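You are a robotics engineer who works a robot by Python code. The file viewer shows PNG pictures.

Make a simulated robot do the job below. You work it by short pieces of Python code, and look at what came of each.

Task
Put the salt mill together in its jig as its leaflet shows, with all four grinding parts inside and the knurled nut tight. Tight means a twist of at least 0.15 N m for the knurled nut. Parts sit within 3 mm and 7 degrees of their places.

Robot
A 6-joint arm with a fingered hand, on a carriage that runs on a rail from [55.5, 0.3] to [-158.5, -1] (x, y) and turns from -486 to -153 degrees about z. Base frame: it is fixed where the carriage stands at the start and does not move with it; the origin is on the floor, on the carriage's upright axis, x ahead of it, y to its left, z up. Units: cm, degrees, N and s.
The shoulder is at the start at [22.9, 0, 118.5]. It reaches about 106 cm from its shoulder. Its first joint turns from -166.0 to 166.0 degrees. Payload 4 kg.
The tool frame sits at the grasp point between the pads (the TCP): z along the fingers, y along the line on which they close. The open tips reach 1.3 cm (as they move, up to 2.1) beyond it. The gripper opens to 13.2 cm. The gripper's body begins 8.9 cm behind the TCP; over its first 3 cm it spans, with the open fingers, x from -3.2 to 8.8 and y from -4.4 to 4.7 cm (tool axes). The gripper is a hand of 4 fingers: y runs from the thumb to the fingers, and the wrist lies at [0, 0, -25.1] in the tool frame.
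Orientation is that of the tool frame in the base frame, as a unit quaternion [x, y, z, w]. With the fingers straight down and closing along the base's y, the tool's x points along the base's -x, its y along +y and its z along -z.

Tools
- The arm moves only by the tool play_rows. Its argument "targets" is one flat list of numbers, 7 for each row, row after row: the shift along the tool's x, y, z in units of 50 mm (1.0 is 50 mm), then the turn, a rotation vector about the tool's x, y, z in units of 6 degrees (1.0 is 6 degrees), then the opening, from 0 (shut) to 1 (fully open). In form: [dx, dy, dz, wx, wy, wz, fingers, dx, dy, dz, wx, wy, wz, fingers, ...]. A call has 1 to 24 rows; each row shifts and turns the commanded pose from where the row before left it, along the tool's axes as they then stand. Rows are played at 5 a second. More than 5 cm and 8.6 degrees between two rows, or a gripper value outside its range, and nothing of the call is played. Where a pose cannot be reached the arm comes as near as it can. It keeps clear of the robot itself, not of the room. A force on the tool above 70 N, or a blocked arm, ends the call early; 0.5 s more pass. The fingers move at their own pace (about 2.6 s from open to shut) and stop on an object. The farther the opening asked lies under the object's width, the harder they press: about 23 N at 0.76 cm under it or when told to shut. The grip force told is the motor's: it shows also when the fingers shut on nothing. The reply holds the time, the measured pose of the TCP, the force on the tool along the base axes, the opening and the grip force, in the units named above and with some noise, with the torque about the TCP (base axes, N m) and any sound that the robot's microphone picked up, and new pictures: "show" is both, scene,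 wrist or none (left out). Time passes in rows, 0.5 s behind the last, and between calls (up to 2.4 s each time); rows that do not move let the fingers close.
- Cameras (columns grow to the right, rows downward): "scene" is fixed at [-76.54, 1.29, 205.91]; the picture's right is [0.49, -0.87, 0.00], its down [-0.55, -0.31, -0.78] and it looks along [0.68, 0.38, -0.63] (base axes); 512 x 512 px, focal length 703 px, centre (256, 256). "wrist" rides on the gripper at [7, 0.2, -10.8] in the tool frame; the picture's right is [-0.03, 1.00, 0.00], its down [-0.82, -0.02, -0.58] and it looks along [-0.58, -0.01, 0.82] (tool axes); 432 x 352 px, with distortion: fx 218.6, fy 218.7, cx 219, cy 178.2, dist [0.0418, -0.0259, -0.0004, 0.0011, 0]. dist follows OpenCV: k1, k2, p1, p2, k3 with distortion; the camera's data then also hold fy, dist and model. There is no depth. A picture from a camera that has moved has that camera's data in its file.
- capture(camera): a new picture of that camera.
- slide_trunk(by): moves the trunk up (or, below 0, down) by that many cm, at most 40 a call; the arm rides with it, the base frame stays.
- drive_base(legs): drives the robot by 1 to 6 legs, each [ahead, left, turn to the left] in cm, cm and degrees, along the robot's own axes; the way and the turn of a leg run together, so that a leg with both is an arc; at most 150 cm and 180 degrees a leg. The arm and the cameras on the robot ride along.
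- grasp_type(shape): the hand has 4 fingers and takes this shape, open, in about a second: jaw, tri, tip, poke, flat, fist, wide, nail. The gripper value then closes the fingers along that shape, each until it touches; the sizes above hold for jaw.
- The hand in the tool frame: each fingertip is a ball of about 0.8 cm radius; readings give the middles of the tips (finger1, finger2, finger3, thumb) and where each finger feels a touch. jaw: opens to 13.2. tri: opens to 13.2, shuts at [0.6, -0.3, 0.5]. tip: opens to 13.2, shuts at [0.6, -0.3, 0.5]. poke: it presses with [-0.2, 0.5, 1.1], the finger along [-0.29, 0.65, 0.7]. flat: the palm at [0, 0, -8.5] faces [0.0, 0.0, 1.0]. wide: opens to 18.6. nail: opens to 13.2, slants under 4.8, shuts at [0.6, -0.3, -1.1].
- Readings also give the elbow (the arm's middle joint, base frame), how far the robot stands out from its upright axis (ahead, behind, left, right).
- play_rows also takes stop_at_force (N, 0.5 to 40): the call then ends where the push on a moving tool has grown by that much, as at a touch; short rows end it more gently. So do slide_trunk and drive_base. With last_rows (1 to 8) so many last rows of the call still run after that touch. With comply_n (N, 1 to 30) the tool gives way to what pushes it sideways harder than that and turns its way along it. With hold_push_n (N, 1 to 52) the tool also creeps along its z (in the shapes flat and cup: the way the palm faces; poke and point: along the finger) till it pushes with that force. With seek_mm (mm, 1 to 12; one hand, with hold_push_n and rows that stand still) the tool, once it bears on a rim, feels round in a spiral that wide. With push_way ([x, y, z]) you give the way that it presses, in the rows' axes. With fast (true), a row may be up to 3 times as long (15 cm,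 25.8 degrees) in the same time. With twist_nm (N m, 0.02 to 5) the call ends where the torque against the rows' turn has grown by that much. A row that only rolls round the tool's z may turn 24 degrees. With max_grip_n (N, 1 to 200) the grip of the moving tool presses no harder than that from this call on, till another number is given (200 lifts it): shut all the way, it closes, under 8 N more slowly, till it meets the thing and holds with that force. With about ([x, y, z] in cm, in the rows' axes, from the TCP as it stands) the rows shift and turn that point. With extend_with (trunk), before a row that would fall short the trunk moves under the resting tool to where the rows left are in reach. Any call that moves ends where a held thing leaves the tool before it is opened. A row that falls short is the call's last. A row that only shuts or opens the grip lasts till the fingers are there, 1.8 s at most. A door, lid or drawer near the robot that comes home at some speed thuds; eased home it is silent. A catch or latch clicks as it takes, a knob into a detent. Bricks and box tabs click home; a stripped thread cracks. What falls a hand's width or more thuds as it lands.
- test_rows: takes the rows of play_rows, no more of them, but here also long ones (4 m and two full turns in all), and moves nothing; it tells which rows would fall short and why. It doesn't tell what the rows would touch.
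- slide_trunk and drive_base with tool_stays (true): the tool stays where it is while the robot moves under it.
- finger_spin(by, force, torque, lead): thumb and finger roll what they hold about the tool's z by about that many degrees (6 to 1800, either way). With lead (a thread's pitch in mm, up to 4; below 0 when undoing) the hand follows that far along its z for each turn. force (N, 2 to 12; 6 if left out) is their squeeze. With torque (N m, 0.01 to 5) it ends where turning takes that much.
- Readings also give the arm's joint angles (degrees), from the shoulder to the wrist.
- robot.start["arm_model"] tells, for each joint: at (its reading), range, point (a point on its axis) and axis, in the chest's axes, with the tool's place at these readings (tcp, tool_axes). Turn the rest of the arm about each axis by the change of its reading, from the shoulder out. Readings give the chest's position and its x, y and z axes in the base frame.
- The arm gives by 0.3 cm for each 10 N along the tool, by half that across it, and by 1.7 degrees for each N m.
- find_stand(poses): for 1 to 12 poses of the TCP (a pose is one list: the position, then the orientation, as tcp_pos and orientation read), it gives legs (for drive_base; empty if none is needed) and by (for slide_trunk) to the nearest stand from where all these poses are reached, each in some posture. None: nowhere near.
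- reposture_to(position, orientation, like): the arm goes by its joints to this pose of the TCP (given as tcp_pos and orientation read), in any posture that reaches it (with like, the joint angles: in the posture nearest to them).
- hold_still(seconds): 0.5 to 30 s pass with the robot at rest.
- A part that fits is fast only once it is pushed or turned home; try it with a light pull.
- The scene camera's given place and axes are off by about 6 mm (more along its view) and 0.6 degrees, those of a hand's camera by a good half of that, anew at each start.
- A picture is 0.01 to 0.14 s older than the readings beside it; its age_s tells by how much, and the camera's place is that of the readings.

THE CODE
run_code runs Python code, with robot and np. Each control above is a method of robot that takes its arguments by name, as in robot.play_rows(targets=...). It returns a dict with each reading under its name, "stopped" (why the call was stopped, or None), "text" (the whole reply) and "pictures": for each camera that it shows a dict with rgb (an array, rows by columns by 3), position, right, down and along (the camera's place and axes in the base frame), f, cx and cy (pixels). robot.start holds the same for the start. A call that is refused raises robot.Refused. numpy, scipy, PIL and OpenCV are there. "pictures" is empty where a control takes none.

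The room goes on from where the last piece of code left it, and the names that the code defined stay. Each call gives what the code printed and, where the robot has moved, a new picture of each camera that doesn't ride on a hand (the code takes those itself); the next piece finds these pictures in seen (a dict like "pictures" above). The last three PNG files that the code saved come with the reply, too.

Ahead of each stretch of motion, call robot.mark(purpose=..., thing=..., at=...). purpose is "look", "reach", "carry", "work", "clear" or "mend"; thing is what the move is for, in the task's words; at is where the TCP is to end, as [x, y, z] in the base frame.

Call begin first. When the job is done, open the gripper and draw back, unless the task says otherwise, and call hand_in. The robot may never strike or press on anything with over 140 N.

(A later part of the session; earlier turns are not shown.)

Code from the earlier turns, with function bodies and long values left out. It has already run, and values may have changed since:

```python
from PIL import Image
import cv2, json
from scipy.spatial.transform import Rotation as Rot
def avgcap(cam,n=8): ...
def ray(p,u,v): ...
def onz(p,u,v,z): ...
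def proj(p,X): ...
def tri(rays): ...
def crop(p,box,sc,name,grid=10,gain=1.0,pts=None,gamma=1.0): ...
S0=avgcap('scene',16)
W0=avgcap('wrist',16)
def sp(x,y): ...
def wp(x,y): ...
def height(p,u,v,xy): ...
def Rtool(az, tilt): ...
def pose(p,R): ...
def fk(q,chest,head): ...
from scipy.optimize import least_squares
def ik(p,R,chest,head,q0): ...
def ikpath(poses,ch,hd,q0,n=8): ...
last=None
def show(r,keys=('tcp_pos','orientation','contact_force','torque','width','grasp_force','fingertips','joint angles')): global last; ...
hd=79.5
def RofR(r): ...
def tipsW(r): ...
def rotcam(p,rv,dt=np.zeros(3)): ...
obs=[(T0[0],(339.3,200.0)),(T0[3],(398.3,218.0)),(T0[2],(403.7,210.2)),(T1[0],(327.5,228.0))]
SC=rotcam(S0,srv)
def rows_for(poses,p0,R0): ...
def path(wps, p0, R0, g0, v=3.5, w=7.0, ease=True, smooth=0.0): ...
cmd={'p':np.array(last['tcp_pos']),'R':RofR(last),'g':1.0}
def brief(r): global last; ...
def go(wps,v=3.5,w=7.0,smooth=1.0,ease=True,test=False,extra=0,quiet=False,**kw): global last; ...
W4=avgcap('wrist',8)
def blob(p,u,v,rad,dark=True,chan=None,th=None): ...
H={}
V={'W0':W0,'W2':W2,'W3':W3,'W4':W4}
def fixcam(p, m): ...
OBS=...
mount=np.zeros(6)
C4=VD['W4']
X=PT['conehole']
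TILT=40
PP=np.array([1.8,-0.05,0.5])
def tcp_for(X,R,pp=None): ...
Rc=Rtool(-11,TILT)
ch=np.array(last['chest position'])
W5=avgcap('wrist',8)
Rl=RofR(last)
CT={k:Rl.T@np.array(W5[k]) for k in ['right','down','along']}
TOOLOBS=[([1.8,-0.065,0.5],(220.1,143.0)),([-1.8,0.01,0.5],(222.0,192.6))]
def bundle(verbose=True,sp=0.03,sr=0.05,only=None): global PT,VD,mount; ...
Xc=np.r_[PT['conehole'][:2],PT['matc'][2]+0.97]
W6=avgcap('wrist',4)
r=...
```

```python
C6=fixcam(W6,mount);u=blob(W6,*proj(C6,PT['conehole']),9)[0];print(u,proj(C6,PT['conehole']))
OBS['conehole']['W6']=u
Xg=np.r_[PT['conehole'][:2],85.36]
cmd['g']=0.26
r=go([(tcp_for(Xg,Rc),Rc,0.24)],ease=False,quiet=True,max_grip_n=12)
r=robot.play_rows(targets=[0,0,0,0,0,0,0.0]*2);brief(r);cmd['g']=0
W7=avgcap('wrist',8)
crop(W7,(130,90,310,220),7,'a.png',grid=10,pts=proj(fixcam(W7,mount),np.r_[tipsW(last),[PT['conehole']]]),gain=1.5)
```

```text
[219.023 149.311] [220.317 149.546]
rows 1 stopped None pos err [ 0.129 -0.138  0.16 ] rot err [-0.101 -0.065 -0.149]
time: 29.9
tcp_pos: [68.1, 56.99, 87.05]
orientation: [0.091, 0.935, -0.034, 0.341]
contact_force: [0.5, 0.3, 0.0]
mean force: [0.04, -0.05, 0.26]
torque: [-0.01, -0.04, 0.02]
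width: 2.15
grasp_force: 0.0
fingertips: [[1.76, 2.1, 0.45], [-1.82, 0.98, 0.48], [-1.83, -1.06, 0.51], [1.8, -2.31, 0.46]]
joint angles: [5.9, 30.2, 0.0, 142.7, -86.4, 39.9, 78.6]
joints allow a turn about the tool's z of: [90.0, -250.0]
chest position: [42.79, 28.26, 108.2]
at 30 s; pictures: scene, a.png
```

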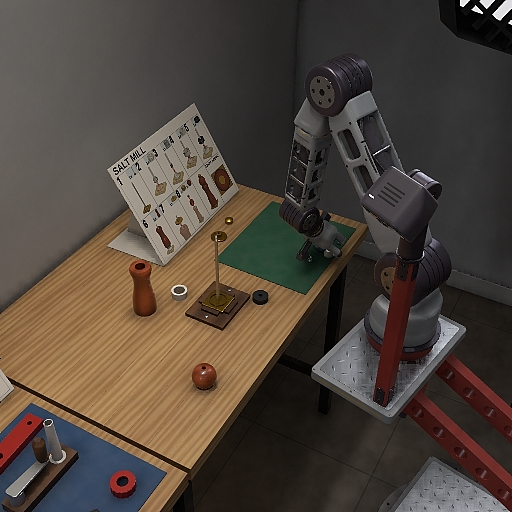

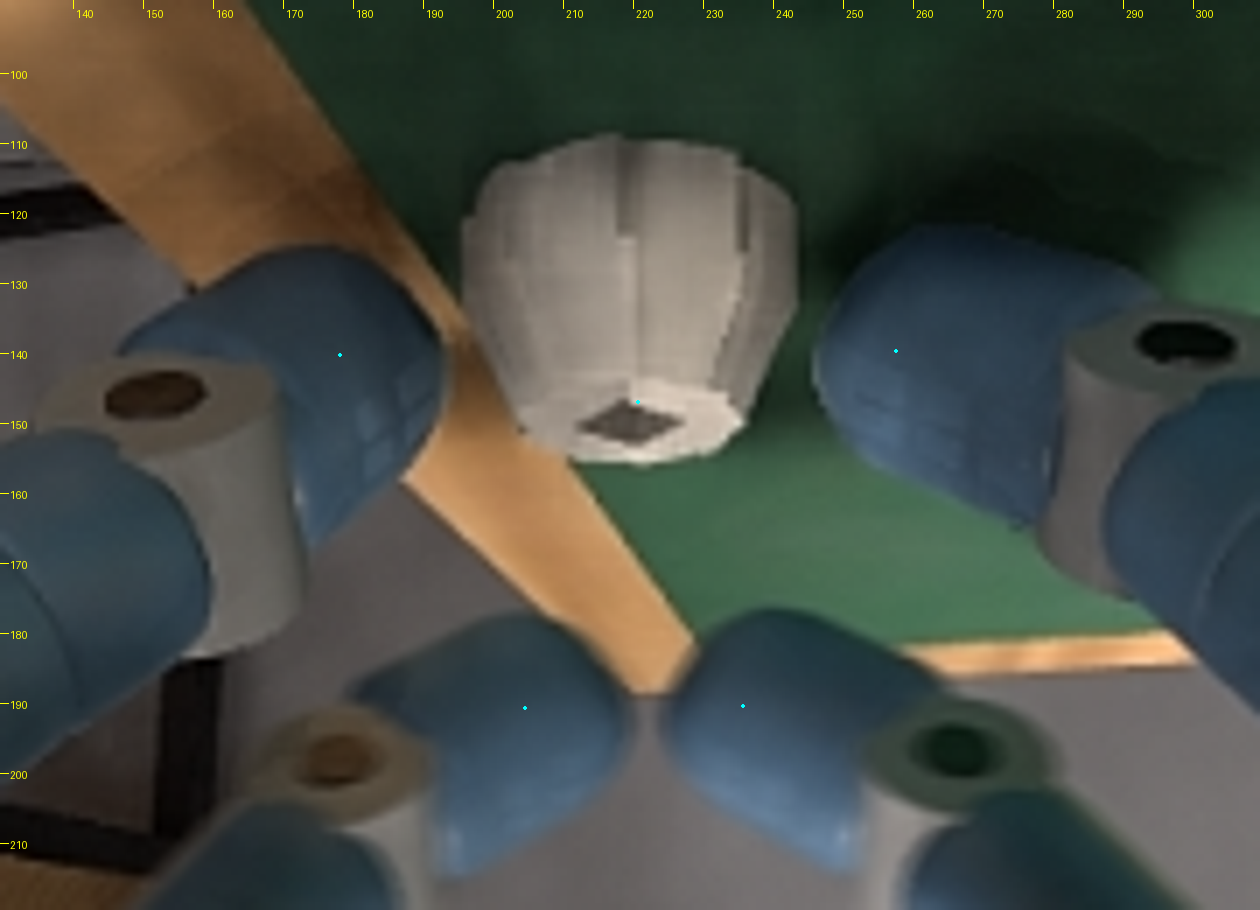

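```python
r=robot.hold_still(seconds=0.5);brief(r)
W7=avgcap('wrist',8)
crop(W7,(130,90,310,220),7,'a.png',grid=10,pts=proj(fixcam(W7,mount),np.r_[tipsW(last),[PT['conehole']]]),gain=1.5)
for W in (W5,W6,W7): print(W['position'],W['along'],W['right'])
print(np.array(last['tcp_pos'])+RofR(last)@CT['position'])
```

```text
time: 30.9
tcp_pos: [68.11, 56.99, 87.07]
orientation: [0.091, 0.935, -0.034, 0.341]
contact_force: [-0.4, 0.1, 1.5]
mean force: [0.34, 0.43, 0.71]
torque: [-0.02, 0.02, 0.01]
width: 1.44
grasp_force: 8.8
fingertips: [[1.77, 1.75, 0.39], [-1.74, 0.51, 0.5], [-1.77, -0.65, 0.5], [1.77, -1.89, 0.44]]
touch: [[2.01, 1.21, 0.65], -, -, [2.12, -1.46, 0.63]]
joint angles: [5.9, 30.1, 0.0, 142.7, -86.3, 39.9, 78.5]
chest position: [42.79, 28.26, 108.2]
[55.83 59.84 91.12] [ 0.945 -0.204 -0.254] [0.215 0.977 0.013]
[55.94 59.69 90.67] [ 0.946 -0.203 -0.252] [0.214 0.977 0.014]
[56.03 59.66 90.83] [ 0.946 -0.203 -0.254] [0.214 0.977 0.015]
[55.89 59.61 90.67]
at 31 s; pictures: scene, a.png
```

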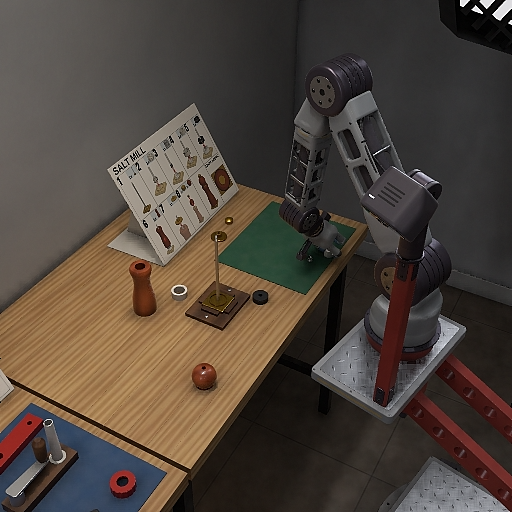

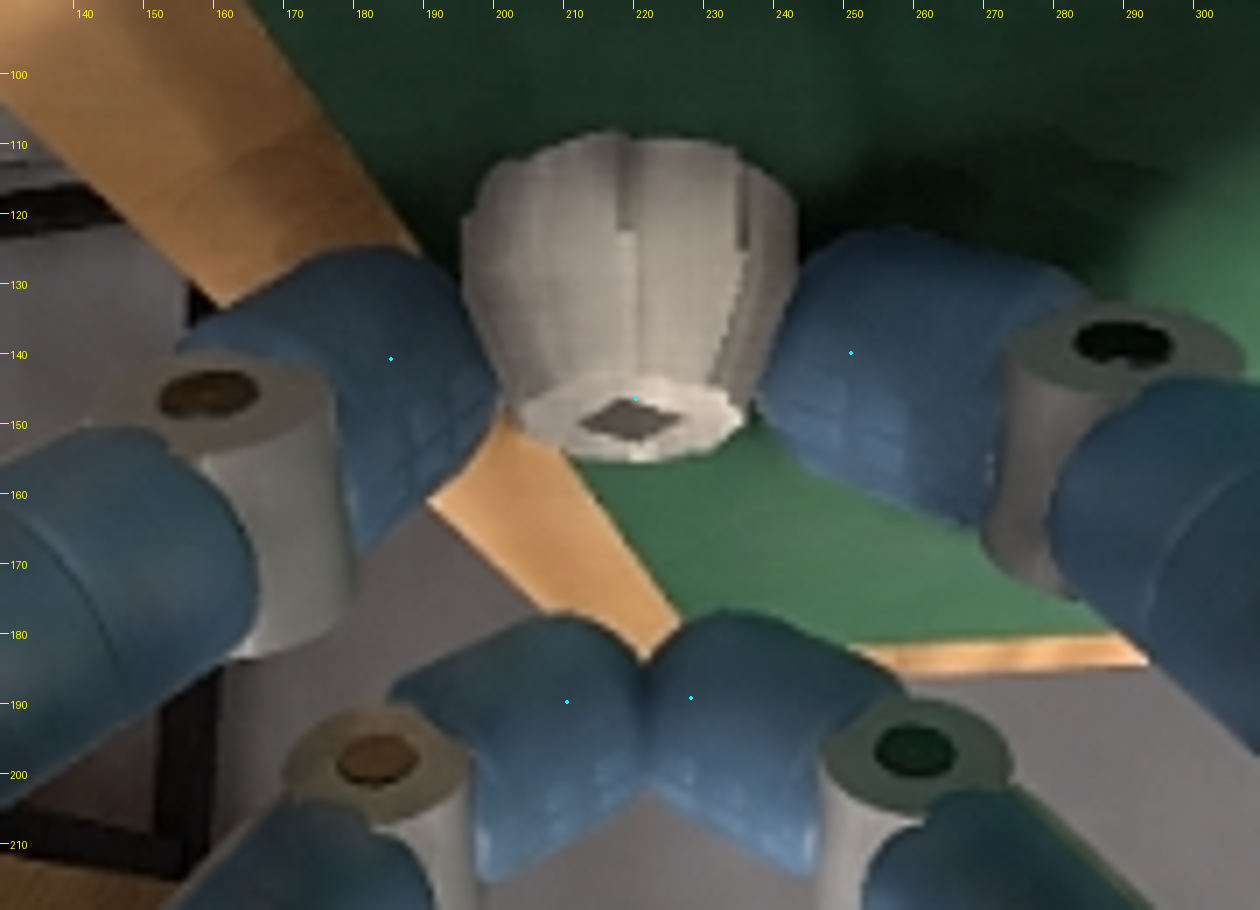

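```python
SOBS=obs+[(PT['conehole'],(328.5,249.2)),(PT['matc'],(355.6,228.7)),(PT['tabc'],(367.6,224.8))]
def scal():
    global SC
    res=least_squares(lambda x:np.r_[np.concatenate([(proj(rotcam(S0,x[:3],x[3:]),X)-np.array(u))/.4 for X,u in SOBS]),x[:3]/np.radians(.6),x[3:]/.7],np.zeros(6));print(np.degrees(res.x[:3]),res.x[3:],res.fun[:-6].round(1)*.4)
    SC=rotcam(S0,res.x[:3],res.x[3:])
scal()
zt=84.1
for n,(x,y),h in [('spring',(1000,352),0.2),('shaftbase',(541,548),2.0),('ringtop',(347,499),1.9),('blacktop',(752,525),1.6),('body',(173,592),0),('head',(472,930),2.7),('disc',(545,234),0.3),('nut',(595,158),0.5),
  ('jig1',(523,457),1.0),('jig2',(701,523),1.0),('jig3',(563,690),1.0),('jig4',(377,615),1.0),('pl1',(457,568),2.0),('pl2',(563,610),2.0),('pl3',(624,540),2.0),('leafL',(270,380),0),('leafR',(645,0),0)]:
    print(n,onz(SC,*sp(x,y),zt+h))
b=onz(SC,*sp(541,548),zt+2.0)
print('shaft top',height(SC,215.5,235,b))
print('body top',height(SC,*sp(150,380),onz(SC,*sp(173,592),zt)))
print('spring',tri([ray(VD['W2'],338,110),ray(VD['W4'],263,29)]))
crop(W4,(240,0,290,50),16,'a.png',grid=5,gain=1.5)
```

```text
[-0.424 -0.699  0.02 ] [ 0.323  0.254 -0.513] [ 0.68  0.   -0.36 -0.08 -0.32 -0.12 -0.16  0.4   0.04  0.08  0.24 -0.24
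 -0.08 -0.08]
spring [62.091 60.635 84.3  ]
shaftbase [34.282 72.9   86.1  ]
ringtop [32.572 83.494 86.   ]
blacktop [41.515 64.763 85.7  ]
body [24.059 88.382 84.1  ]
head [10.657 61.873 86.8  ]
disc [58.553 87.683 84.4  ]
nut [66.066 88.883 84.6  ]
jig1 [40.751 78.031 85.1  ]
jig2 [40.93  67.415 85.1  ]
jig3 [27.045 67.197 85.1  ]
jig4 [26.935 77.935 85.1  ]
pl1 [30.917 75.748 86.1  ]
pl2 [30.962 69.573 86.1  ]
pl3 [36.891 69.593 86.1  ]
leafL [40.274 93.864 84.1  ]
leafR [82.635 95.221 84.1  ]
shaft top [ 34.241  72.965 106.295]
body top [24.125 88.305 97.916]
spring (array([62.026, 60.584, 85.592]), [np.float64(0.022795321067528972), np.float64(0.022795321067552436)])
at 31 s; pictures: a.png
```

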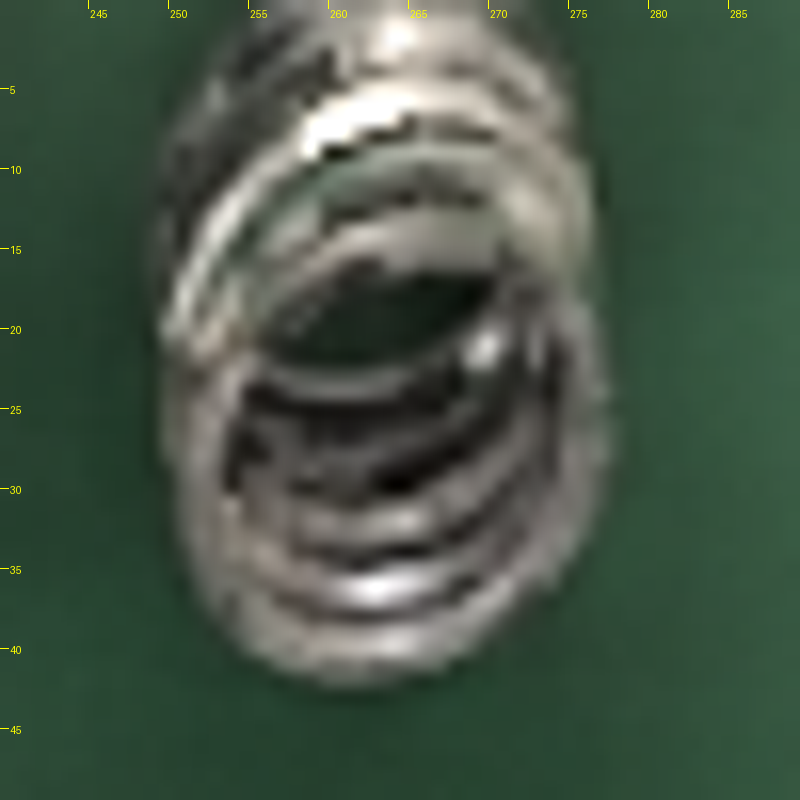

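```python
AZ=38.5
Rs=Rtool(AZ,TILT)
SH=np.array([34.3,72.9,106.3])
robot.mark(purpose='carry',thing='grinding cone',at=list(tcp_for([34.3,72.9,87.3],Rs)))
p0=np.array(last['tcp_pos'])
r=go([(p0+[0,0.3,4],Rc,0),(tcp_for([58,64,103],Rtool(3,TILT)),Rtool(3,TILT),0),(tcp_for([46,68.5,111.5],Rtool(24,TILT)),Rtool(24,TILT),0),(tcp_for([36.8,70,111],Rs),Rs,0)],v=3.2,w=6,extra=1)
W8=avgcap('wrist',8);V['W8']=W8
crop(W8,(0,0,432,352),3,'a.png',grid=20,pts=proj(fixcam(W8,mount),[SH]),gain=1.2)
```

```text
time: 32.0
tcp_pos: [67.67, 57.39, 90.29]
orientation: [0.087, 0.936, -0.031, 0.34]
contact_force: [-0.6, -0.3, 0.2]
torque: [0.03, 0.0, 0.04]
width: 0.17
grasp_force: 0.1
fingertips: [[1.83, 0.86, 0.46], [-1.81, 0.75, 0.62], [-1.75, -0.75, 0.62], [1.81, -1.07, 0.54]]
joint angles: [5.1, 24.7, 0.0, 142.5, -79.6, 40.6, 70.1]
joints allow a turn about the tool's z of: [100.0, -240.0]
chest position: [42.88, 28.05, 108.45]
stopped in row 4: the held thing left the tool; the commanded pose is now the measured one
rows 18 stopped stopped in row 4: the held thing left the tool; the commanded pose is now the measured one pos err [ 30.074 -13.307 -22.25 ] rot err [  0.045   0.095 -49.097]
at 32 s; pictures: scene, a.png
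```

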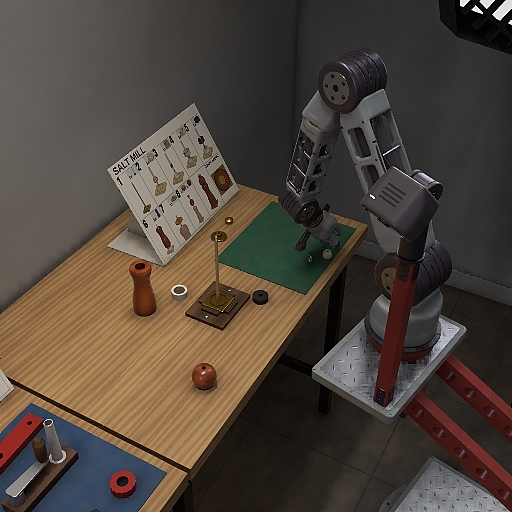

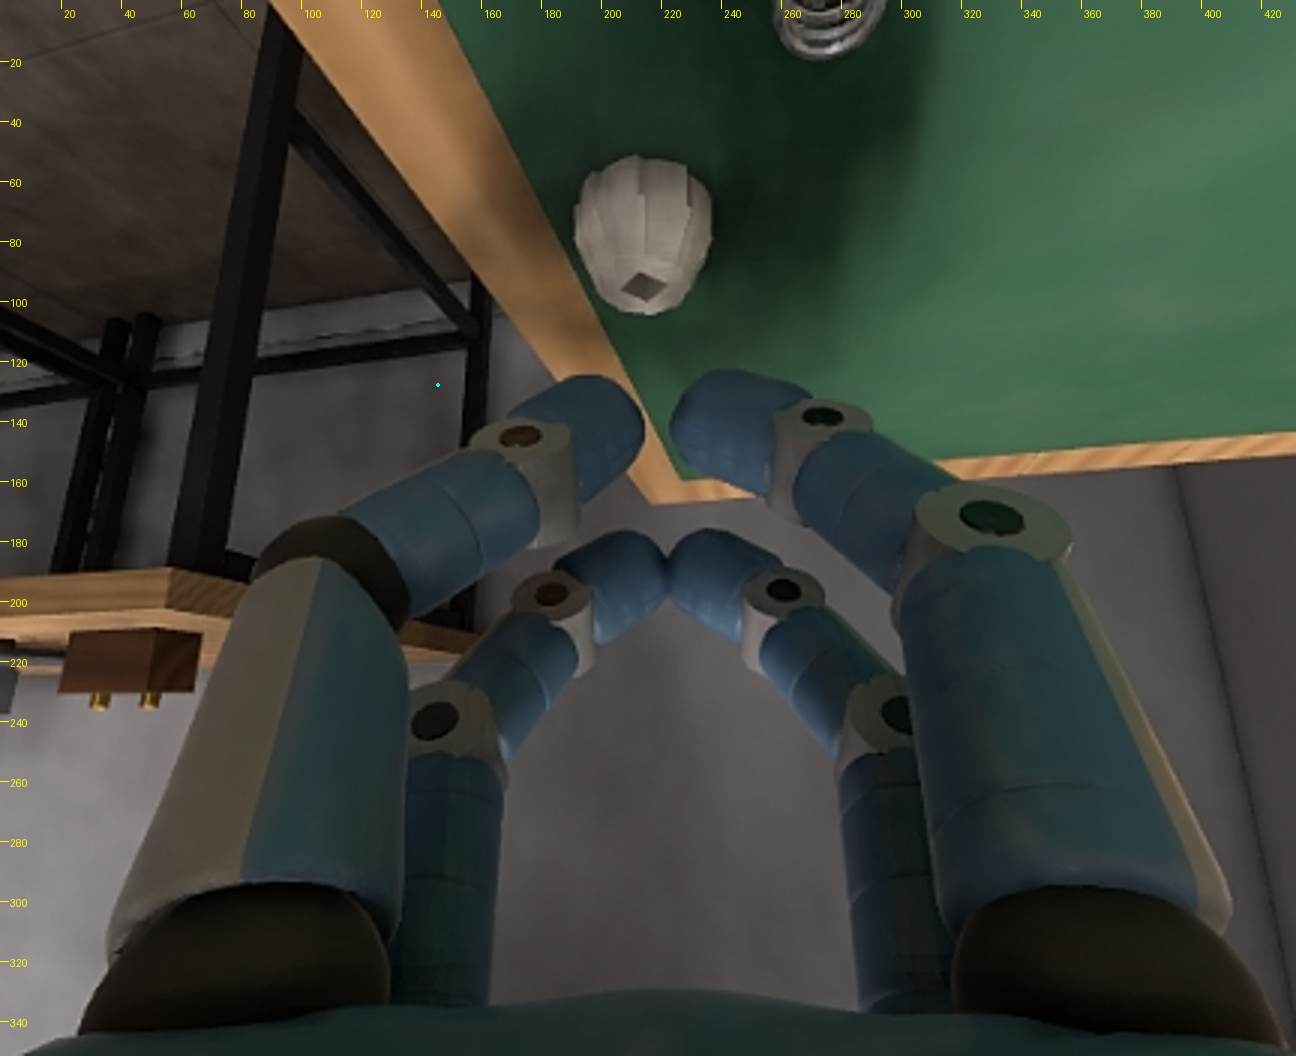

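```python
CT['position']=np.array([7.0,0.2,-10.8])
OBS['conehole'].pop('W6');V.pop('W6')
OBS['tabc']['W8']=(651/3-.5,505/3-.5);OBS['matc']['W8']=(679/3-.5,479/3-.5)
bundle(sp=0.07)
C8=VD['W8'];u,C=blob(W8,214,95,11);X=onz(C8,*u,PT['conehole'][2]);print('new',X,X-PT['conehole'])
pts=np.array([onz(C8,a,b,X[2]) for a,b in C])[:,:2].astype(np.float32);print(cv2.minAreaRect(pts*100))
C5=VD['W5'];c=PT['conehole'];hdir=(c-C5['position'])[:2];hdir/=np.linalg.norm(hdir)
for v,rad in [(103,1.3),(117.5,1.3),(137,0.86)]:
    print(height(C5,218,v,c[:2]-hdir*rad))
crop(W8,(175,35,255,115),12,'a.png',grid=10,gain=1.8)
```

```text
mount deg [ 0.114 -0.154 -0.341] cm [-0.103 -0.249  0.022] sd [0.272 0.228 0.194] [0.056 0.082 0.17 ] cost 9.7
conehole [66.784 57.303 85.873] sd [0.153 0.055 0.102] res {'W0': [0.0, 0.0], 'W2': [0.0, -0.1], 'W3': [-0.1, -0.0], 'W4': [0.1, -0.0], 'W5': [0.0, 0.1]}
matc [81.81  55.31  84.122] sd [0.183 0.099 0.099] res {'W0': [0.2, 0.2], 'W2': [-0.0, -0.1], 'W3': [0.1, -0.0], 'W4': [-0.1, 0.0], 'W5': [-0.3, -0.2], 'W8': [0.3, 0.2]}
tabc [85.512 53.154 83.945] sd [0.186 0.119 0.112] res {'W0': [-0.2, -0.2], 'W2': [-0.0, 0.2], 'W3': [0.2, 0.1], 'W4': [-0.0, 0.1], 'W5': [0.4, 0.0], 'W8': [-0.4, -0.2]}
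new [66.149 57.336 85.873] [-0.636  0.032  0.   ]
((6616.90625, 5733.5380859375), (69.02710723876953, 69.85050201416016), 42.45548629760742)
[65.517 57.592 84.193]
[65.516 57.588 85.023]
[65.944 57.487 85.886]
at 32 s; pictures: a.png
```

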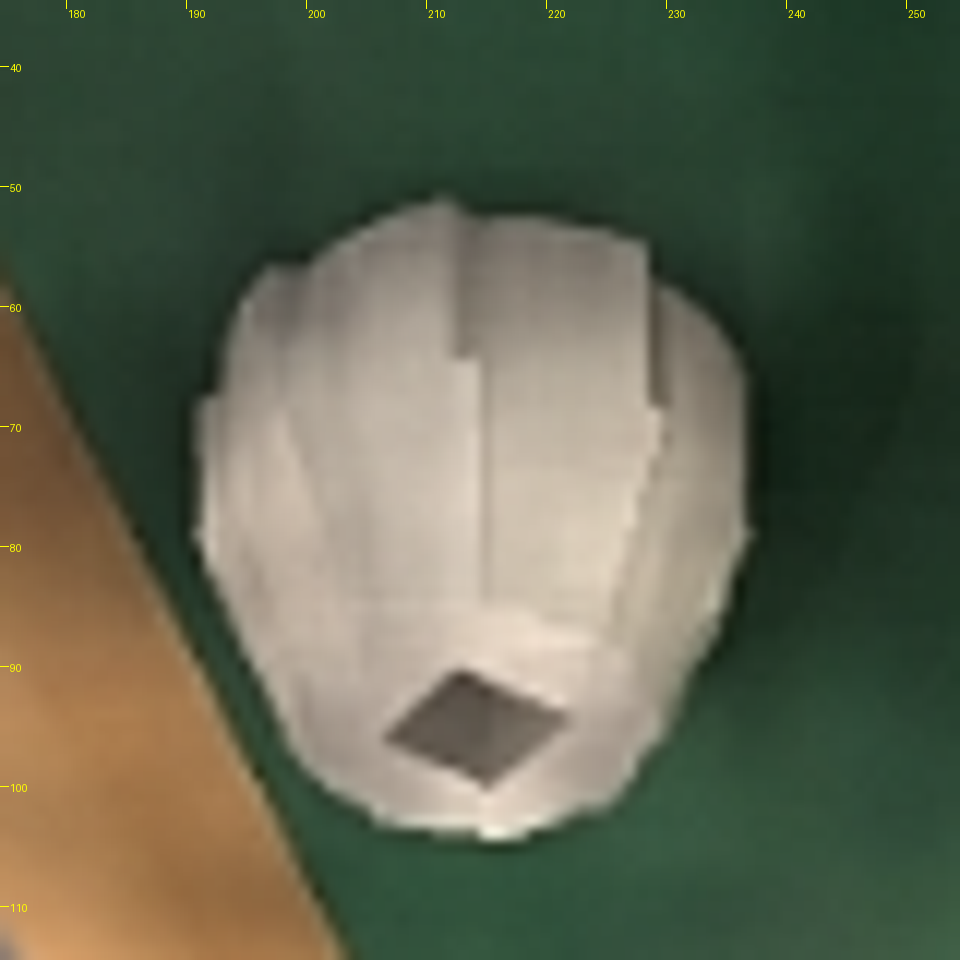

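```python
def shift(a,b,box):
    A=a['rgb'][box[1]:box[3],box[0]:box[2]].mean(2).astype(np.float32);B=b['rgb'][box[1]:box[3],box[0]:box[2]].mean(2).astype(np.float32)
    M=np.eye(2,3,dtype=np.float32)
    _,M=cv2.findTransformECC(A,B,M,cv2.MOTION_TRANSLATION,(3,100,1e-5),None,3);return M[:,2]
for n,b in [('cone',(200,105,240,140)),('leg',(20,10,110,110)),('tableedge',(100,5,190,100)),('fartable',(0,190,50,260)),('edge',(350,150,430,185)),('palm',(100,320,330,350))]:
    print(n,shift(W6,W7,b))
o=Image.new('RGB',(864*2,704));o.paste(crop(W6,(0,0,432,352),2,None),(0,0));o.paste(crop(W7,(0,0,432,352),2,None),(864,0));o.save('a.png')
```

```text
cone [-0.562 -4.721]
leg [ 1.423 -5.224]
tableedge [ 4.771 -0.939]
fartable [ 0.159 -0.706]
edge [-16.932  -0.377]
palm [-4.787  0.139]
at 32 s; pictures: a.png
```

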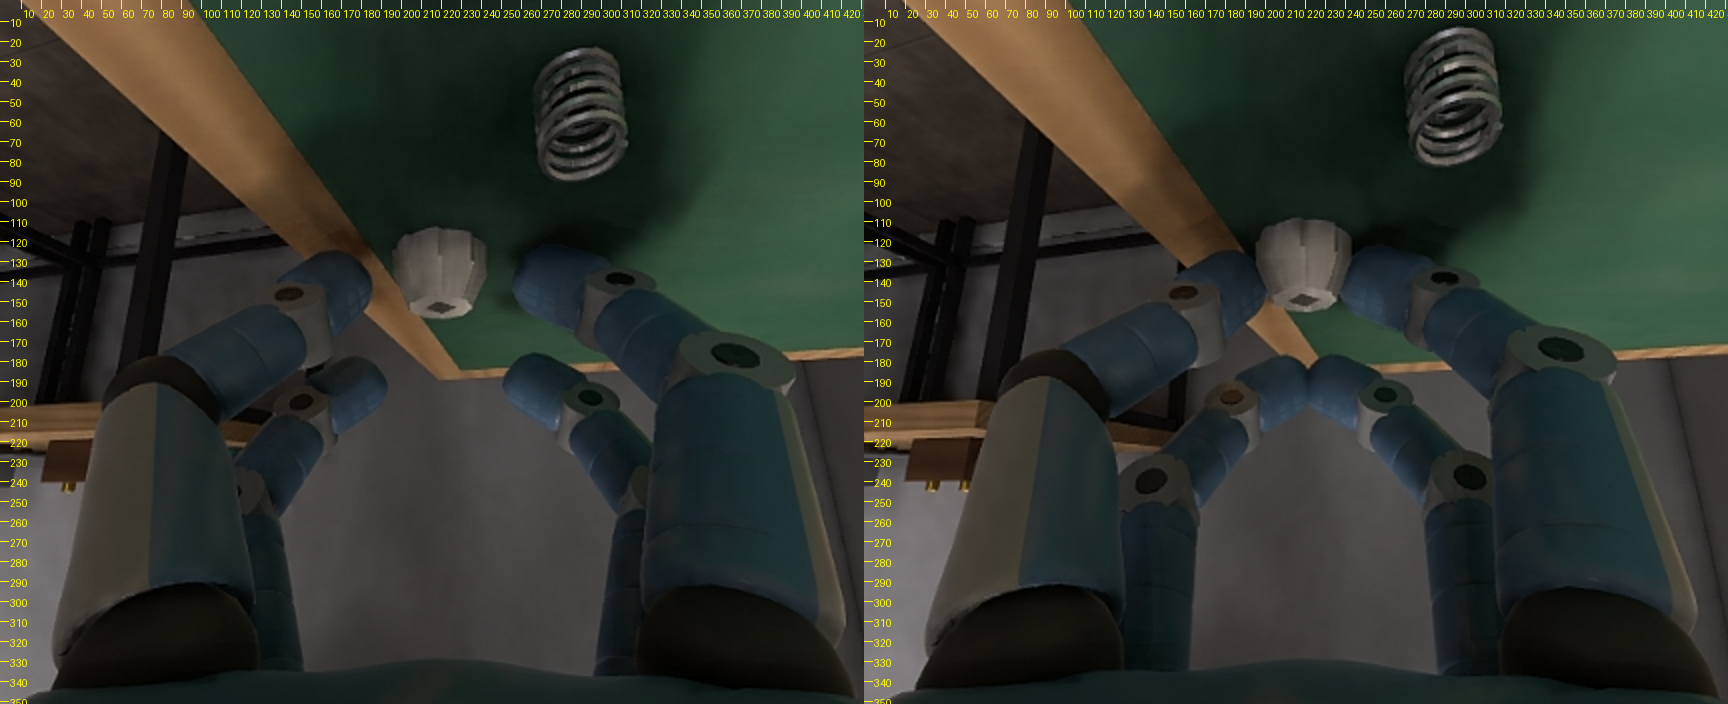

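```python
BT=np.stack([CT['right'],CT['down'],CT['along']],1);U_,_,Vt_=np.linalg.svd(BT);BT=U_@Vt_
# camera axes in the tool frame, averaged over the readings so far
Bs=[RofR(robot.start).T@np.stack([W0['right'],W0['down'],W0['along']],1),BT,RofR(last).T@np.stack([W8['right'],W8['down'],W8['along']],1)]
U_,_,Vt_=np.linalg.svd(np.mean(Bs,0));BT=U_@Vt_;print(BT.T)
CT['right'],CT['down'],CT['along']=BT.T
def campose():
    p=robot.capture(camera='wrist')['pictures']['wrist']
    B=np.stack([p['right'],p['down'],p['along']],1);U,_,Vt=np.linalg.svd(B);R=U@Vt@BT.T
    return np.array(p['position'])-R@CT['position'],R
def rmean(Rs,w): return Rot.from_matrix(np.array(Rs)).mean(w).as_matrix()
est={}
def settle(r,prior=None):
    global last
    last=r
    pc,Rc_=campose();ps=[np.array(r['tcp_pos']),pc];Rs_=[RofR(r),Rc_];w=[1,1]
    if prior is not None and np.linalg.norm(prior[0]-ps[0])<0.5: ps.append(prior[0]);Rs_.append(prior[1]);w.append(3)
    est['p']=np.average(ps,0,weights=w);est['R']=rmean(Rs_,w)
def go(wps,v=3.5,w=7.0,smooth=1.0,ease=True,test=False,extra=0,quiet=False,**kw):
    p0=est['p'];R0=est['R']
    ps=path(wps,p0,R0,cmd['g'],v,w,ease,smooth)
    ps+= [ps[-1]]*extra
    rows=rows_for(ps,p0,R0)
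    t=robot.test_rows(targets=sum(rows[:24],[]))['text']
    if test or not t.startswith('every row is in reach'):
        print('NOT PLAYED',len(rows),t);return
    for i in range(0,len(rows),24):
        r=robot.play_rows(targets=sum(rows[i:i+24],[]),**kw)
        if r['stopped'] or 'out of reach' in r['text']: break
    cmd.update(p=ps[-1][0],R=ps[-1][1],g=ps[-1][2])
    settle(r,None if (r['stopped'] or 'hold_push_n' in kw or 'comply_n' in kw) else ps[-1])
    if not quiet: brief(r)
    print('rows',len(rows),'| stopped',r['stopped'],'| est-target',est['p']-ps[-1][0],'rot',np.degrees(Rot.from_matrix(est['R']@ps[-1][1].T).as_rotvec()),'| pinch at',est['p']+est['R']@PP)
    return r
def look(name,n=6):
    W=avgcap('wrist',n)
    W['raw']={k:W[k] for k in ['position','right','down','along']}
    W['position']=est['p']+est['R']@CT['position'];W['right'],W['down'],W['along']=(est['R']@BT).T
    W['tcp']=est['p'].copy();W['R']=est['R'].copy()
    VW[name]=W;return W
VW={}
def grip(g,n=2,**kw):
    r=robot.play_rows(targets=[0,0,0,0,0,0,g]*n,**kw);cmd['g']=g;settle(r,(est['p'],est['R']));brief(r);return r
settle(last)
V['W6']=W6;OBS['conehole']['W6']=blob(W6,219.5,153.3,9)[0];print(OBS['conehole']['W6'])
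bundle(sp=0.07)
C8=VD['W8'];Xn=onz(C8,*u,PT['conehole'][2]);print(Xn)
ZM=PT['matc'][2]
robot.mark(purpose='mend',thing='grinding cone',at=list(tcp_for(np.r_[Xn[:2],ZM+1.1],Rc)))
cmd['g']=0.05
Rc=Rtool(-10,TILT)
r=go([(tcp_for(np.r_[Xn[:2],88.2],Rc),Rc,0.28)],ease=False,quiet=True,extra=3)
r=go([(tcp_for(np.r_[Xn[:2],ZM+1.55],Rc),Rc,0.28)],v=1.0,extra=1)
W9=look('W9');C9=fixcam(W9,mount)
crop(W9,(130,90,310,220),7,'a.png',grid=10,pts=proj(C9,[Xn]),gain=1.5)
```

```text
[[-0.025  1.     0.001]
 [-0.816 -0.02  -0.578]
 [-0.578 -0.015  0.816]]
[219.607 153.273]
mount deg [ 0.122 -0.04  -0.363] cm [-0.156 -0.273  0.052] sd [0.271 0.217 0.193] [0.054 0.082 0.169] cost 12.5
conehole [66.705 57.277 85.956] sd [0.149 0.051 0.092] res {'W0': [0.0, 0.0], 'W2': [0.0, -0.0], 'W3': [-0.1, -0.0], 'W4': [0.0, -0.0], 'W5': [-0.0, 0.1], 'W6': [0.0, -0.1]}
matc [81.693 55.319 84.183] sd [0.175 0.093 0.091] res {'W0': [0.2, 0.2], 'W2': [-0.1, -0.2], 'W3': [0.0, -0.0], 'W4': [-0.1, 0.0], 'W5': [-0.3, -0.2], 'W8': [0.3, 0.2]}
tabc [85.39  53.18  84.002] sd [0.178 0.112 0.106] res {'W0': [-0.2, -0.3], 'W2': [-0.0, 0.2], 'W3': [0.2, 0.1], 'W4': [-0.0, 0.1], 'W5': [0.4, -0.0], 'W8': [-0.4, -0.2]}
[66.064 57.315 85.956]
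rows 4 | stopped None | est-target [ 0.047  0.065 -0.036] rot [-0.036  0.044 -0.015] | pinch at [66.11  57.38  88.165]
time: 34.4
tcp_pos: [67.15, 57.33, 87.31]
orientation: [0.082, 0.936, -0.031, 0.34]
contact_force: [-0.5, -0.6, 0.1]
torque: [0.0, 0.0, -0.03]
width: 3.75
grasp_force: 0.0
fingertips: [[1.8, 2.57, 0.5], [-1.82, 2.52, 0.5], [-1.82, -2.66, 0.47], [1.8, -2.57, 0.5]]
joint angles: [4.3, 29.6, 0.0, 143.4, -86.1, 39.9, 79.0]
joints allow a turn about the tool's z of: [90.0, -250.0]
chest position: [42.92, 28.12, 108.41]
rows 6 | stopped None | est-target [-0.007  0.045 -0.032] rot [-0.016  0.026 -0.053] | pinch at [66.056 57.361 85.701]
at 34 s; pictures: scene, a.png
```

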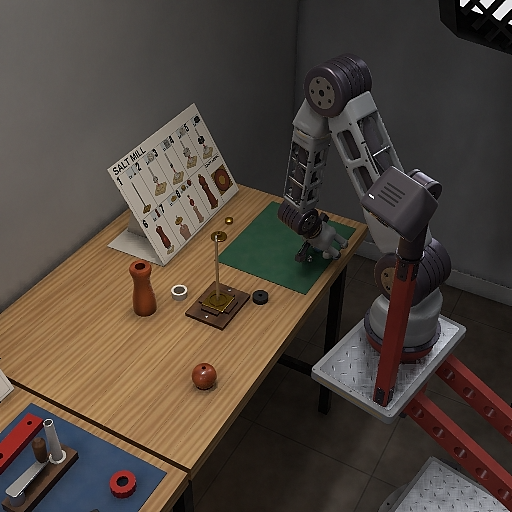

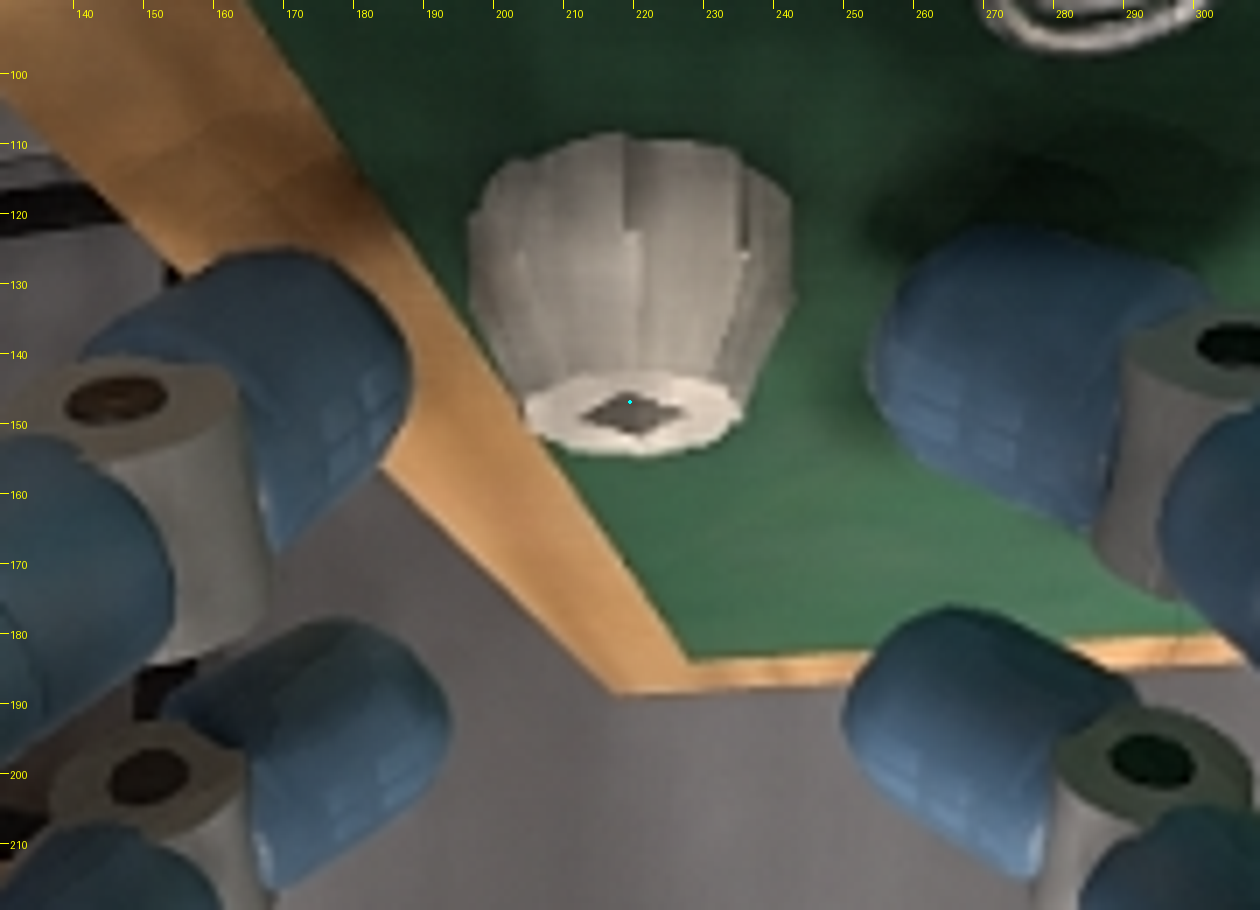

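```python
V['W9']=W9
OBS['matc']['W9']=(130+687/7-.5,90+662/7-.5);OBS['tabc']['W9']=(130+612/7-.5,90+698/7-.5)
u9=blob(W9,219.7,148.6,9)[0]
OBS['cone2']={'W8':u,'W9':u9}
bundle(sp=0.06)
z=PT['conehole'][2]
print(onz(VD['W8'],*u,z),onz(VD['W9'],*u9,z), VD['W9']['position']-fixcam(W9,mount)['position'])
for W,n,a,b,v in [(W5,'W5',194.6,241.3,122),(W9,'W9',196.6,243,127),(W8,'W8',191.2,236.7,73)]:
    c=PT['conehole'] if n=='W5' else onz(VD['W8'],*u,z)
    rr=[]
    for uu in (a,b):
        o,d=ray(VD[n],uu,v);nn=np.cross(d,[0,0,1]);nn/=np.linalg.norm(nn);rr.append((c-o)@nn)
    print(n,rr,rr[1]-rr[0])
```

```text
mount deg [ 0.123  0.054 -0.427] cm [-0.177 -0.274  0.07 ] sd [0.263 0.205 0.188] [0.051 0.081 0.162] cost 15.8
conehole [66.667 57.283 86.007] sd [0.143 0.046 0.084] res {'W0': [0.0, 0.1], 'W2': [0.0, -0.1], 'W3': [-0.1, -0.0], 'W4': [0.0, -0.1], 'W5': [-0.0, 0.1], 'W6': [0.0, -0.1]}
matc [81.613 55.359 84.246] sd [0.163 0.086 0.081] res {'W0': [0.2, 0.2], 'W2': [-0.0, -0.2], 'W3': [0.1, -0.0], 'W4': [-0.1, 0.1], 'W5': [-0.3, -0.2], 'W8': [0.4, 0.3], 'W9': [-0.1, -0.2]}
tabc [85.312 53.23  84.057] sd [0.165 0.104 0.095] res {'W0': [-0.2, -0.3], 'W2': [-0.0, 0.2], 'W3': [0.2, 0.1], 'W4': [-0.1, 0.2], 'W5': [0.4, 0.0], 'W8': [-0.4, -0.1], 'W9': [0.0, -0.0]}
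cone2 [66.183 57.28  85.901] sd [0.211 0.057 0.119] res {'W8': [-0.0, 0.0], 'W9': [0.0, -0.0]}
[66.038 57.315 86.007] [65.932 57.326 86.007] [-0.022 -0.005 -0.092]
W5 [np.float64(-1.301587493913574), np.float64(1.300397999705463)] 2.601985493619037
W9 [np.float64(-1.28653466295579), np.float64(1.3247565876247238)] 2.611291250580514
W8 [np.float64(-1.3079783662373263), np.float64(1.3194445158358055)] 2.627422882073132
at 34 s; pictures: none, as the robot has not moved
```

```python
r=go([(tcp_for([66.0,57.33,85.05],Rc),Rc,0.28)],v=0.15,ease=False,stop_at_force=3)
r=grip(0.0,n=6,max_grip_n=12)
W10=look('W10')
crop(W10,(130,90,310,220),7,'a.png',grid=10,gain=1.5)
```

```text
time: 35.8
tcp_pos: [67.21, 57.25, 86.87]
orientation: [0.082, 0.936, -0.03, 0.34]
contact_force: [-0.3, -0.1, 1.7]
torque: [0.04, 0.02, 0.02]
width: 3.72
grasp_force: 0.0
fingertips: [[1.8, 2.57, 0.5], [-1.82, 2.52, 0.5], [-1.82, -2.66, 0.47], [1.8, -2.57, 0.5]]
touch: [[2.35, 2.67, 1.54], -, -, -]
joint angles: [4.3, 30.1, 0.0, 143.4, -86.8, 39.8, 79.8]
joints allow a turn about the tool's z of: [90.0, -250.0]
chest position: [42.92, 28.11, 108.41]
stopped in row 5: the force on the tool changed by as much as was asked; the commanded pose now lies on the row's line, as far along as the tool got
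rows 5 | stopped stopped in row 5: the force on the tool changed by as much as was asked; the commanded pose now lies on the row's line, as far along as the tool got | est-target [0.005 0.01  0.269] rot [ 0.05   0.118 -0.039] | pinch at [66.002 57.342 85.321]
time: 38.1
tcp_pos: [67.23, 57.24, 86.87]
orientation: [0.082, 0.936, -0.03, 0.34]
contact_force: [-0.4, 1.0, 1.9]
mean force: [0.09, 0.57, 2.03]
torque: [0.02, 0.01, -0.02]
width: 1.47
grasp_force: 11.7
fingertips: [[1.81, 1.85, 0.5], [-1.79, 0.63, 0.37], [-1.79, -0.58, 0.42], [1.78, -1.81, 0.48]]
touch: [[1.99, 1.31, 0.67], -, -, [2.03, -1.27, 0.65]]
joint angles: [4.3, 30.1, 0.0, 143.3, -86.7, 39.8, 79.7]
joints allow a turn about the tool's z of: [90.0, -250.0]
chest position: [42.93, 28.11, 108.41]
at 38 s; pictures: scene, a.png
```

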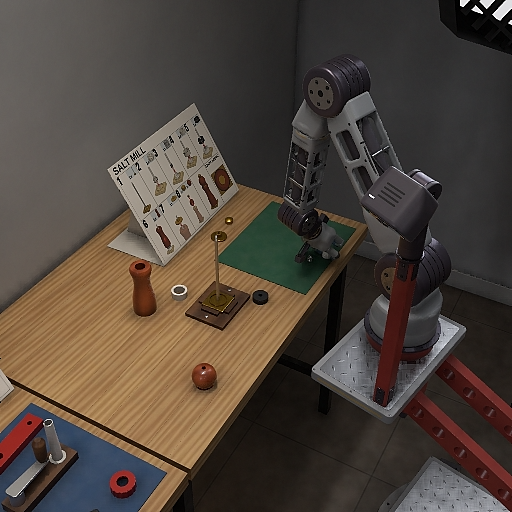

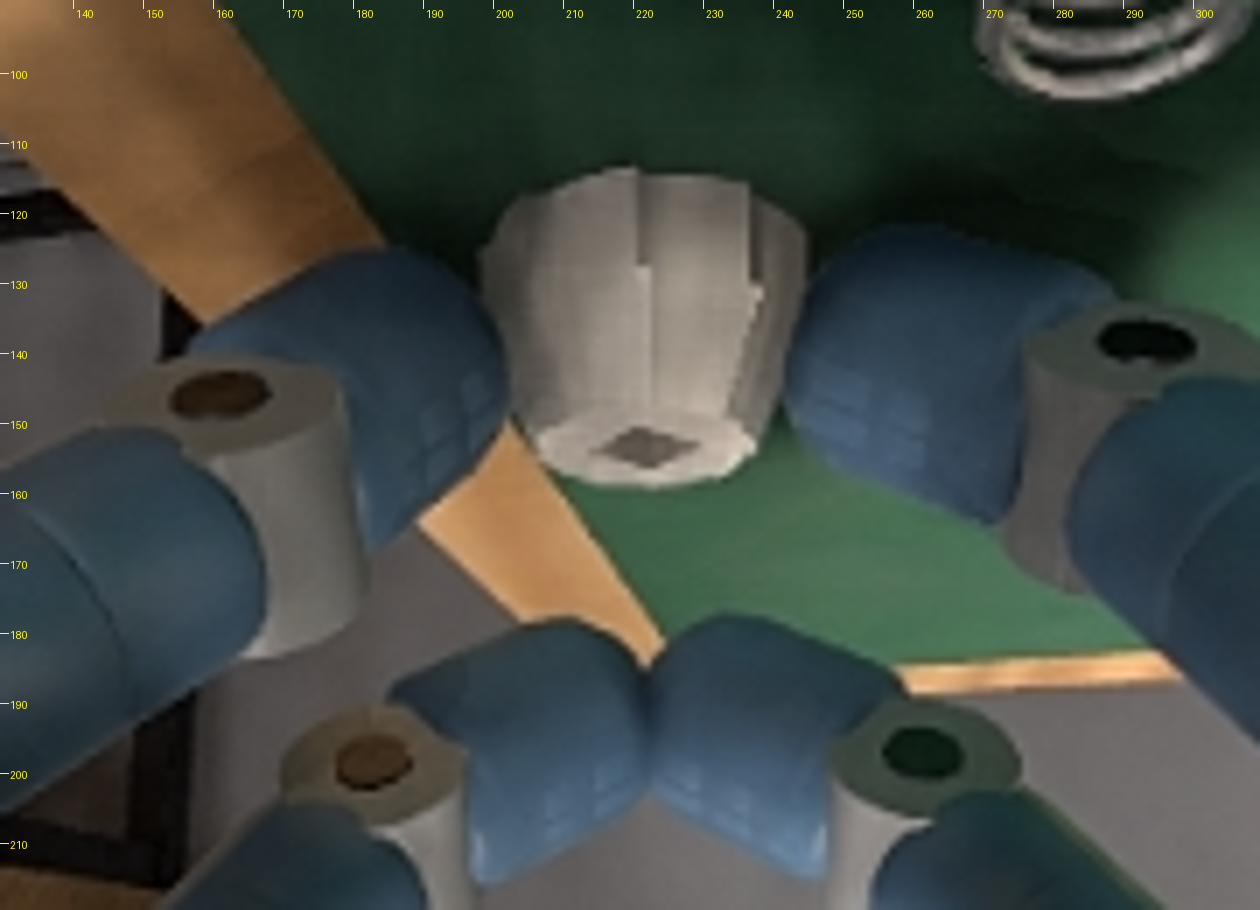

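```python
robot.mark(purpose='carry',thing='grinding cone',at=list(tcp_for([34.3,72.9,87.3],Rs)))
r=go([(est['p']+[0,0,1.0],est['R'],0)],v=0.3,extra=1)
W11=look('W11')
crop(W11,(130,90,310,220),7,'a.png',grid=10,gain=1.5)
print(blob(W10,221.5,153.3,9)[0],blob(W11,221.5,153,9)[0])
```

```text
time: 39.8
tcp_pos: [67.19, 57.14, 87.87]
orientation: [0.082, 0.936, -0.031, 0.34]
contact_force: [0.3, 0.2, 0.9]
torque: [0.03, 0.02, -0.05]
width: 1.05
grasp_force: 5.0
fingertips: [[1.75, 1.32, 0.38], [-1.74, 0.6, 0.52], [-1.81, -0.45, 0.49], [1.86, -1.33, 0.45]]
touch: [[2.05, 0.92, 0.67], -, -, [2.16, -0.95, 0.72]]
joint angles: [4.3, 28.4, 0.0, 143.5, -84.8, 39.9, 77.2]
joints allow a turn about the tool's z of: [90.0, -250.0]
chest position: [42.93, 28.12, 108.41]
rows 6 | stopped None | est-target [ 0.011 -0.035 -0.001] rot [-0.044  0.013 -0.024] | pinch at [66.022 57.304 86.32 ]
[221.617 153.469] [221.879 151.515]
at 40 s; pictures: scene, a.png
```

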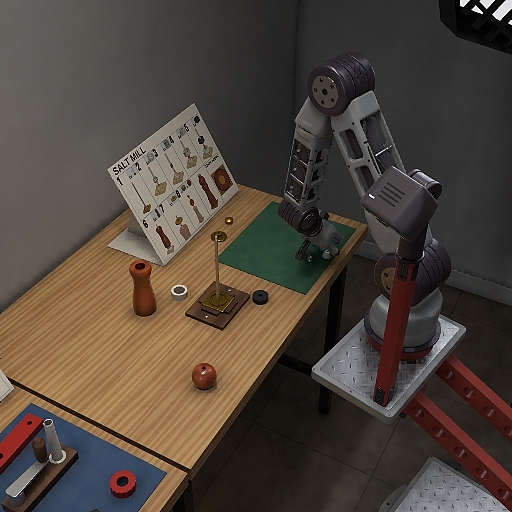

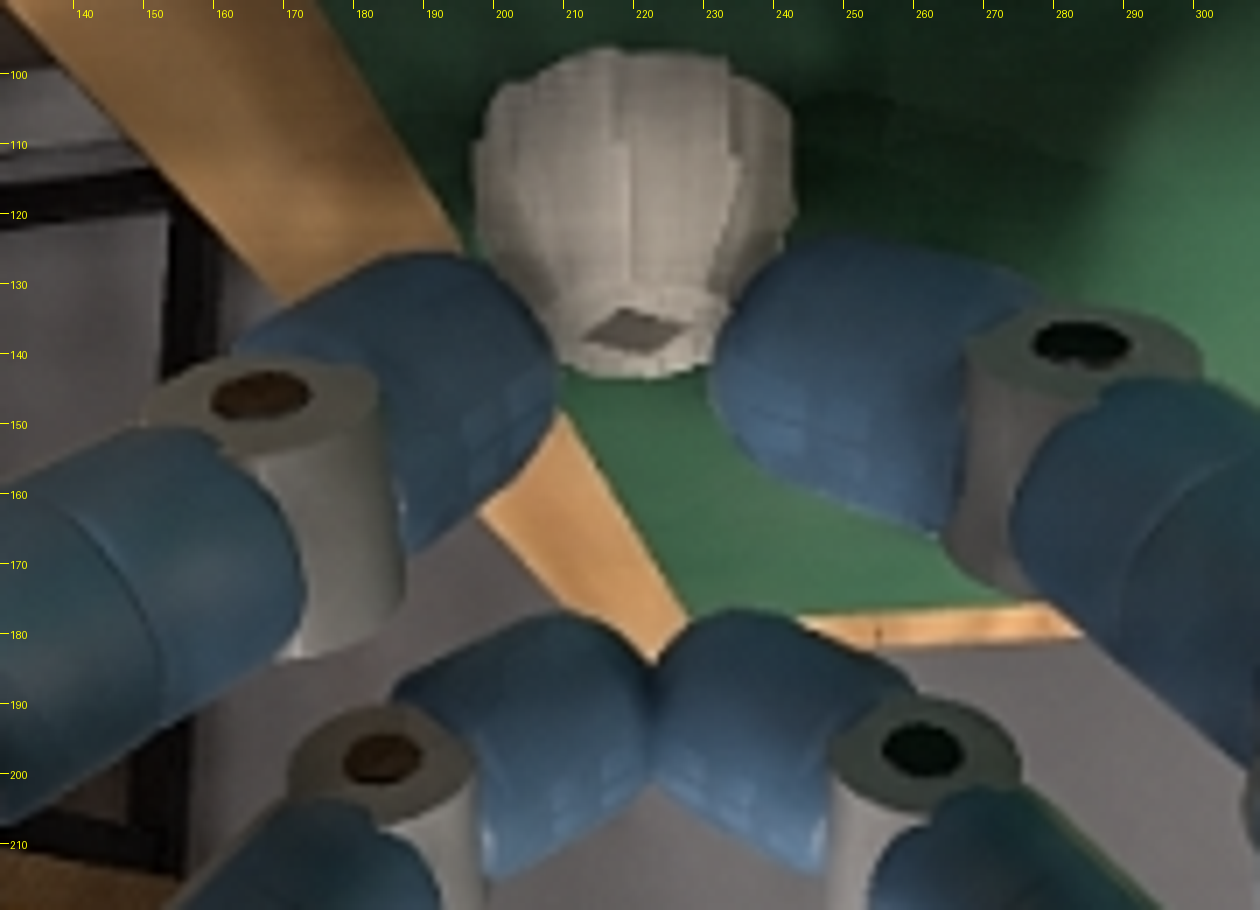

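```python
robot.mark(purpose='mend',thing='grinding cone',at=[67.8,57.1,85.8])
r=robot.grasp_type(shape='nail');settle(r,(est['p'],est['R']));brief(r)
r=grip(0.29,n=2)
W12=look('W12')
crop(W12,(100,60,340,240),5,'a.png',grid=10,gain=1.5,pts=proj(fixcam(W12,mount),tipsW(last)))
```

```text
time: 40.7
tcp_pos: [67.19, 57.13, 87.83]
orientation: [0.082, 0.936, -0.031, 0.34]
contact_force: [-0.6, 0.3, -1.4]
torque: [-0.01, -0.02, -0.04]
width: 12.5
grasp_force: 0.1
fingertips: [[1.81, 7.22, 0.74], [-1.76, 7.29, 0.66], [-1.83, -7.22, 0.59], [1.86, -7.25, 0.73]]
joint angles: [4.3, 28.4, 0.0, 143.5, -84.9, 39.9, 77.3]
chest position: [42.93, 28.12, 108.41]
time: 43.5
tcp_pos: [67.19, 57.14, 87.83]
orientation: [0.082, 0.936, -0.031, 0.34]
contact_force: [0.2, -0.6, -0.7]
mean force: [-0.01, -0.08, 0.01]
torque: [0.02, 0.03, -0.03]
width: 3.79
grasp_force: 0.1
fingertips: [[1.75, 2.72, -1.03], [-1.8, 2.72, -1.15], [-1.85, -2.76, -1.18], [1.84, -2.76, -1.15]]
joint angles: [4.3, 28.4, 0.0, 143.5, -84.9, 39.9, 77.3]
joints allow a turn about the tool's z of: [90.0, -250.0]
chest position: [42.93, 28.12, 108.41]
at 44 s; pictures: scene, a.png
```

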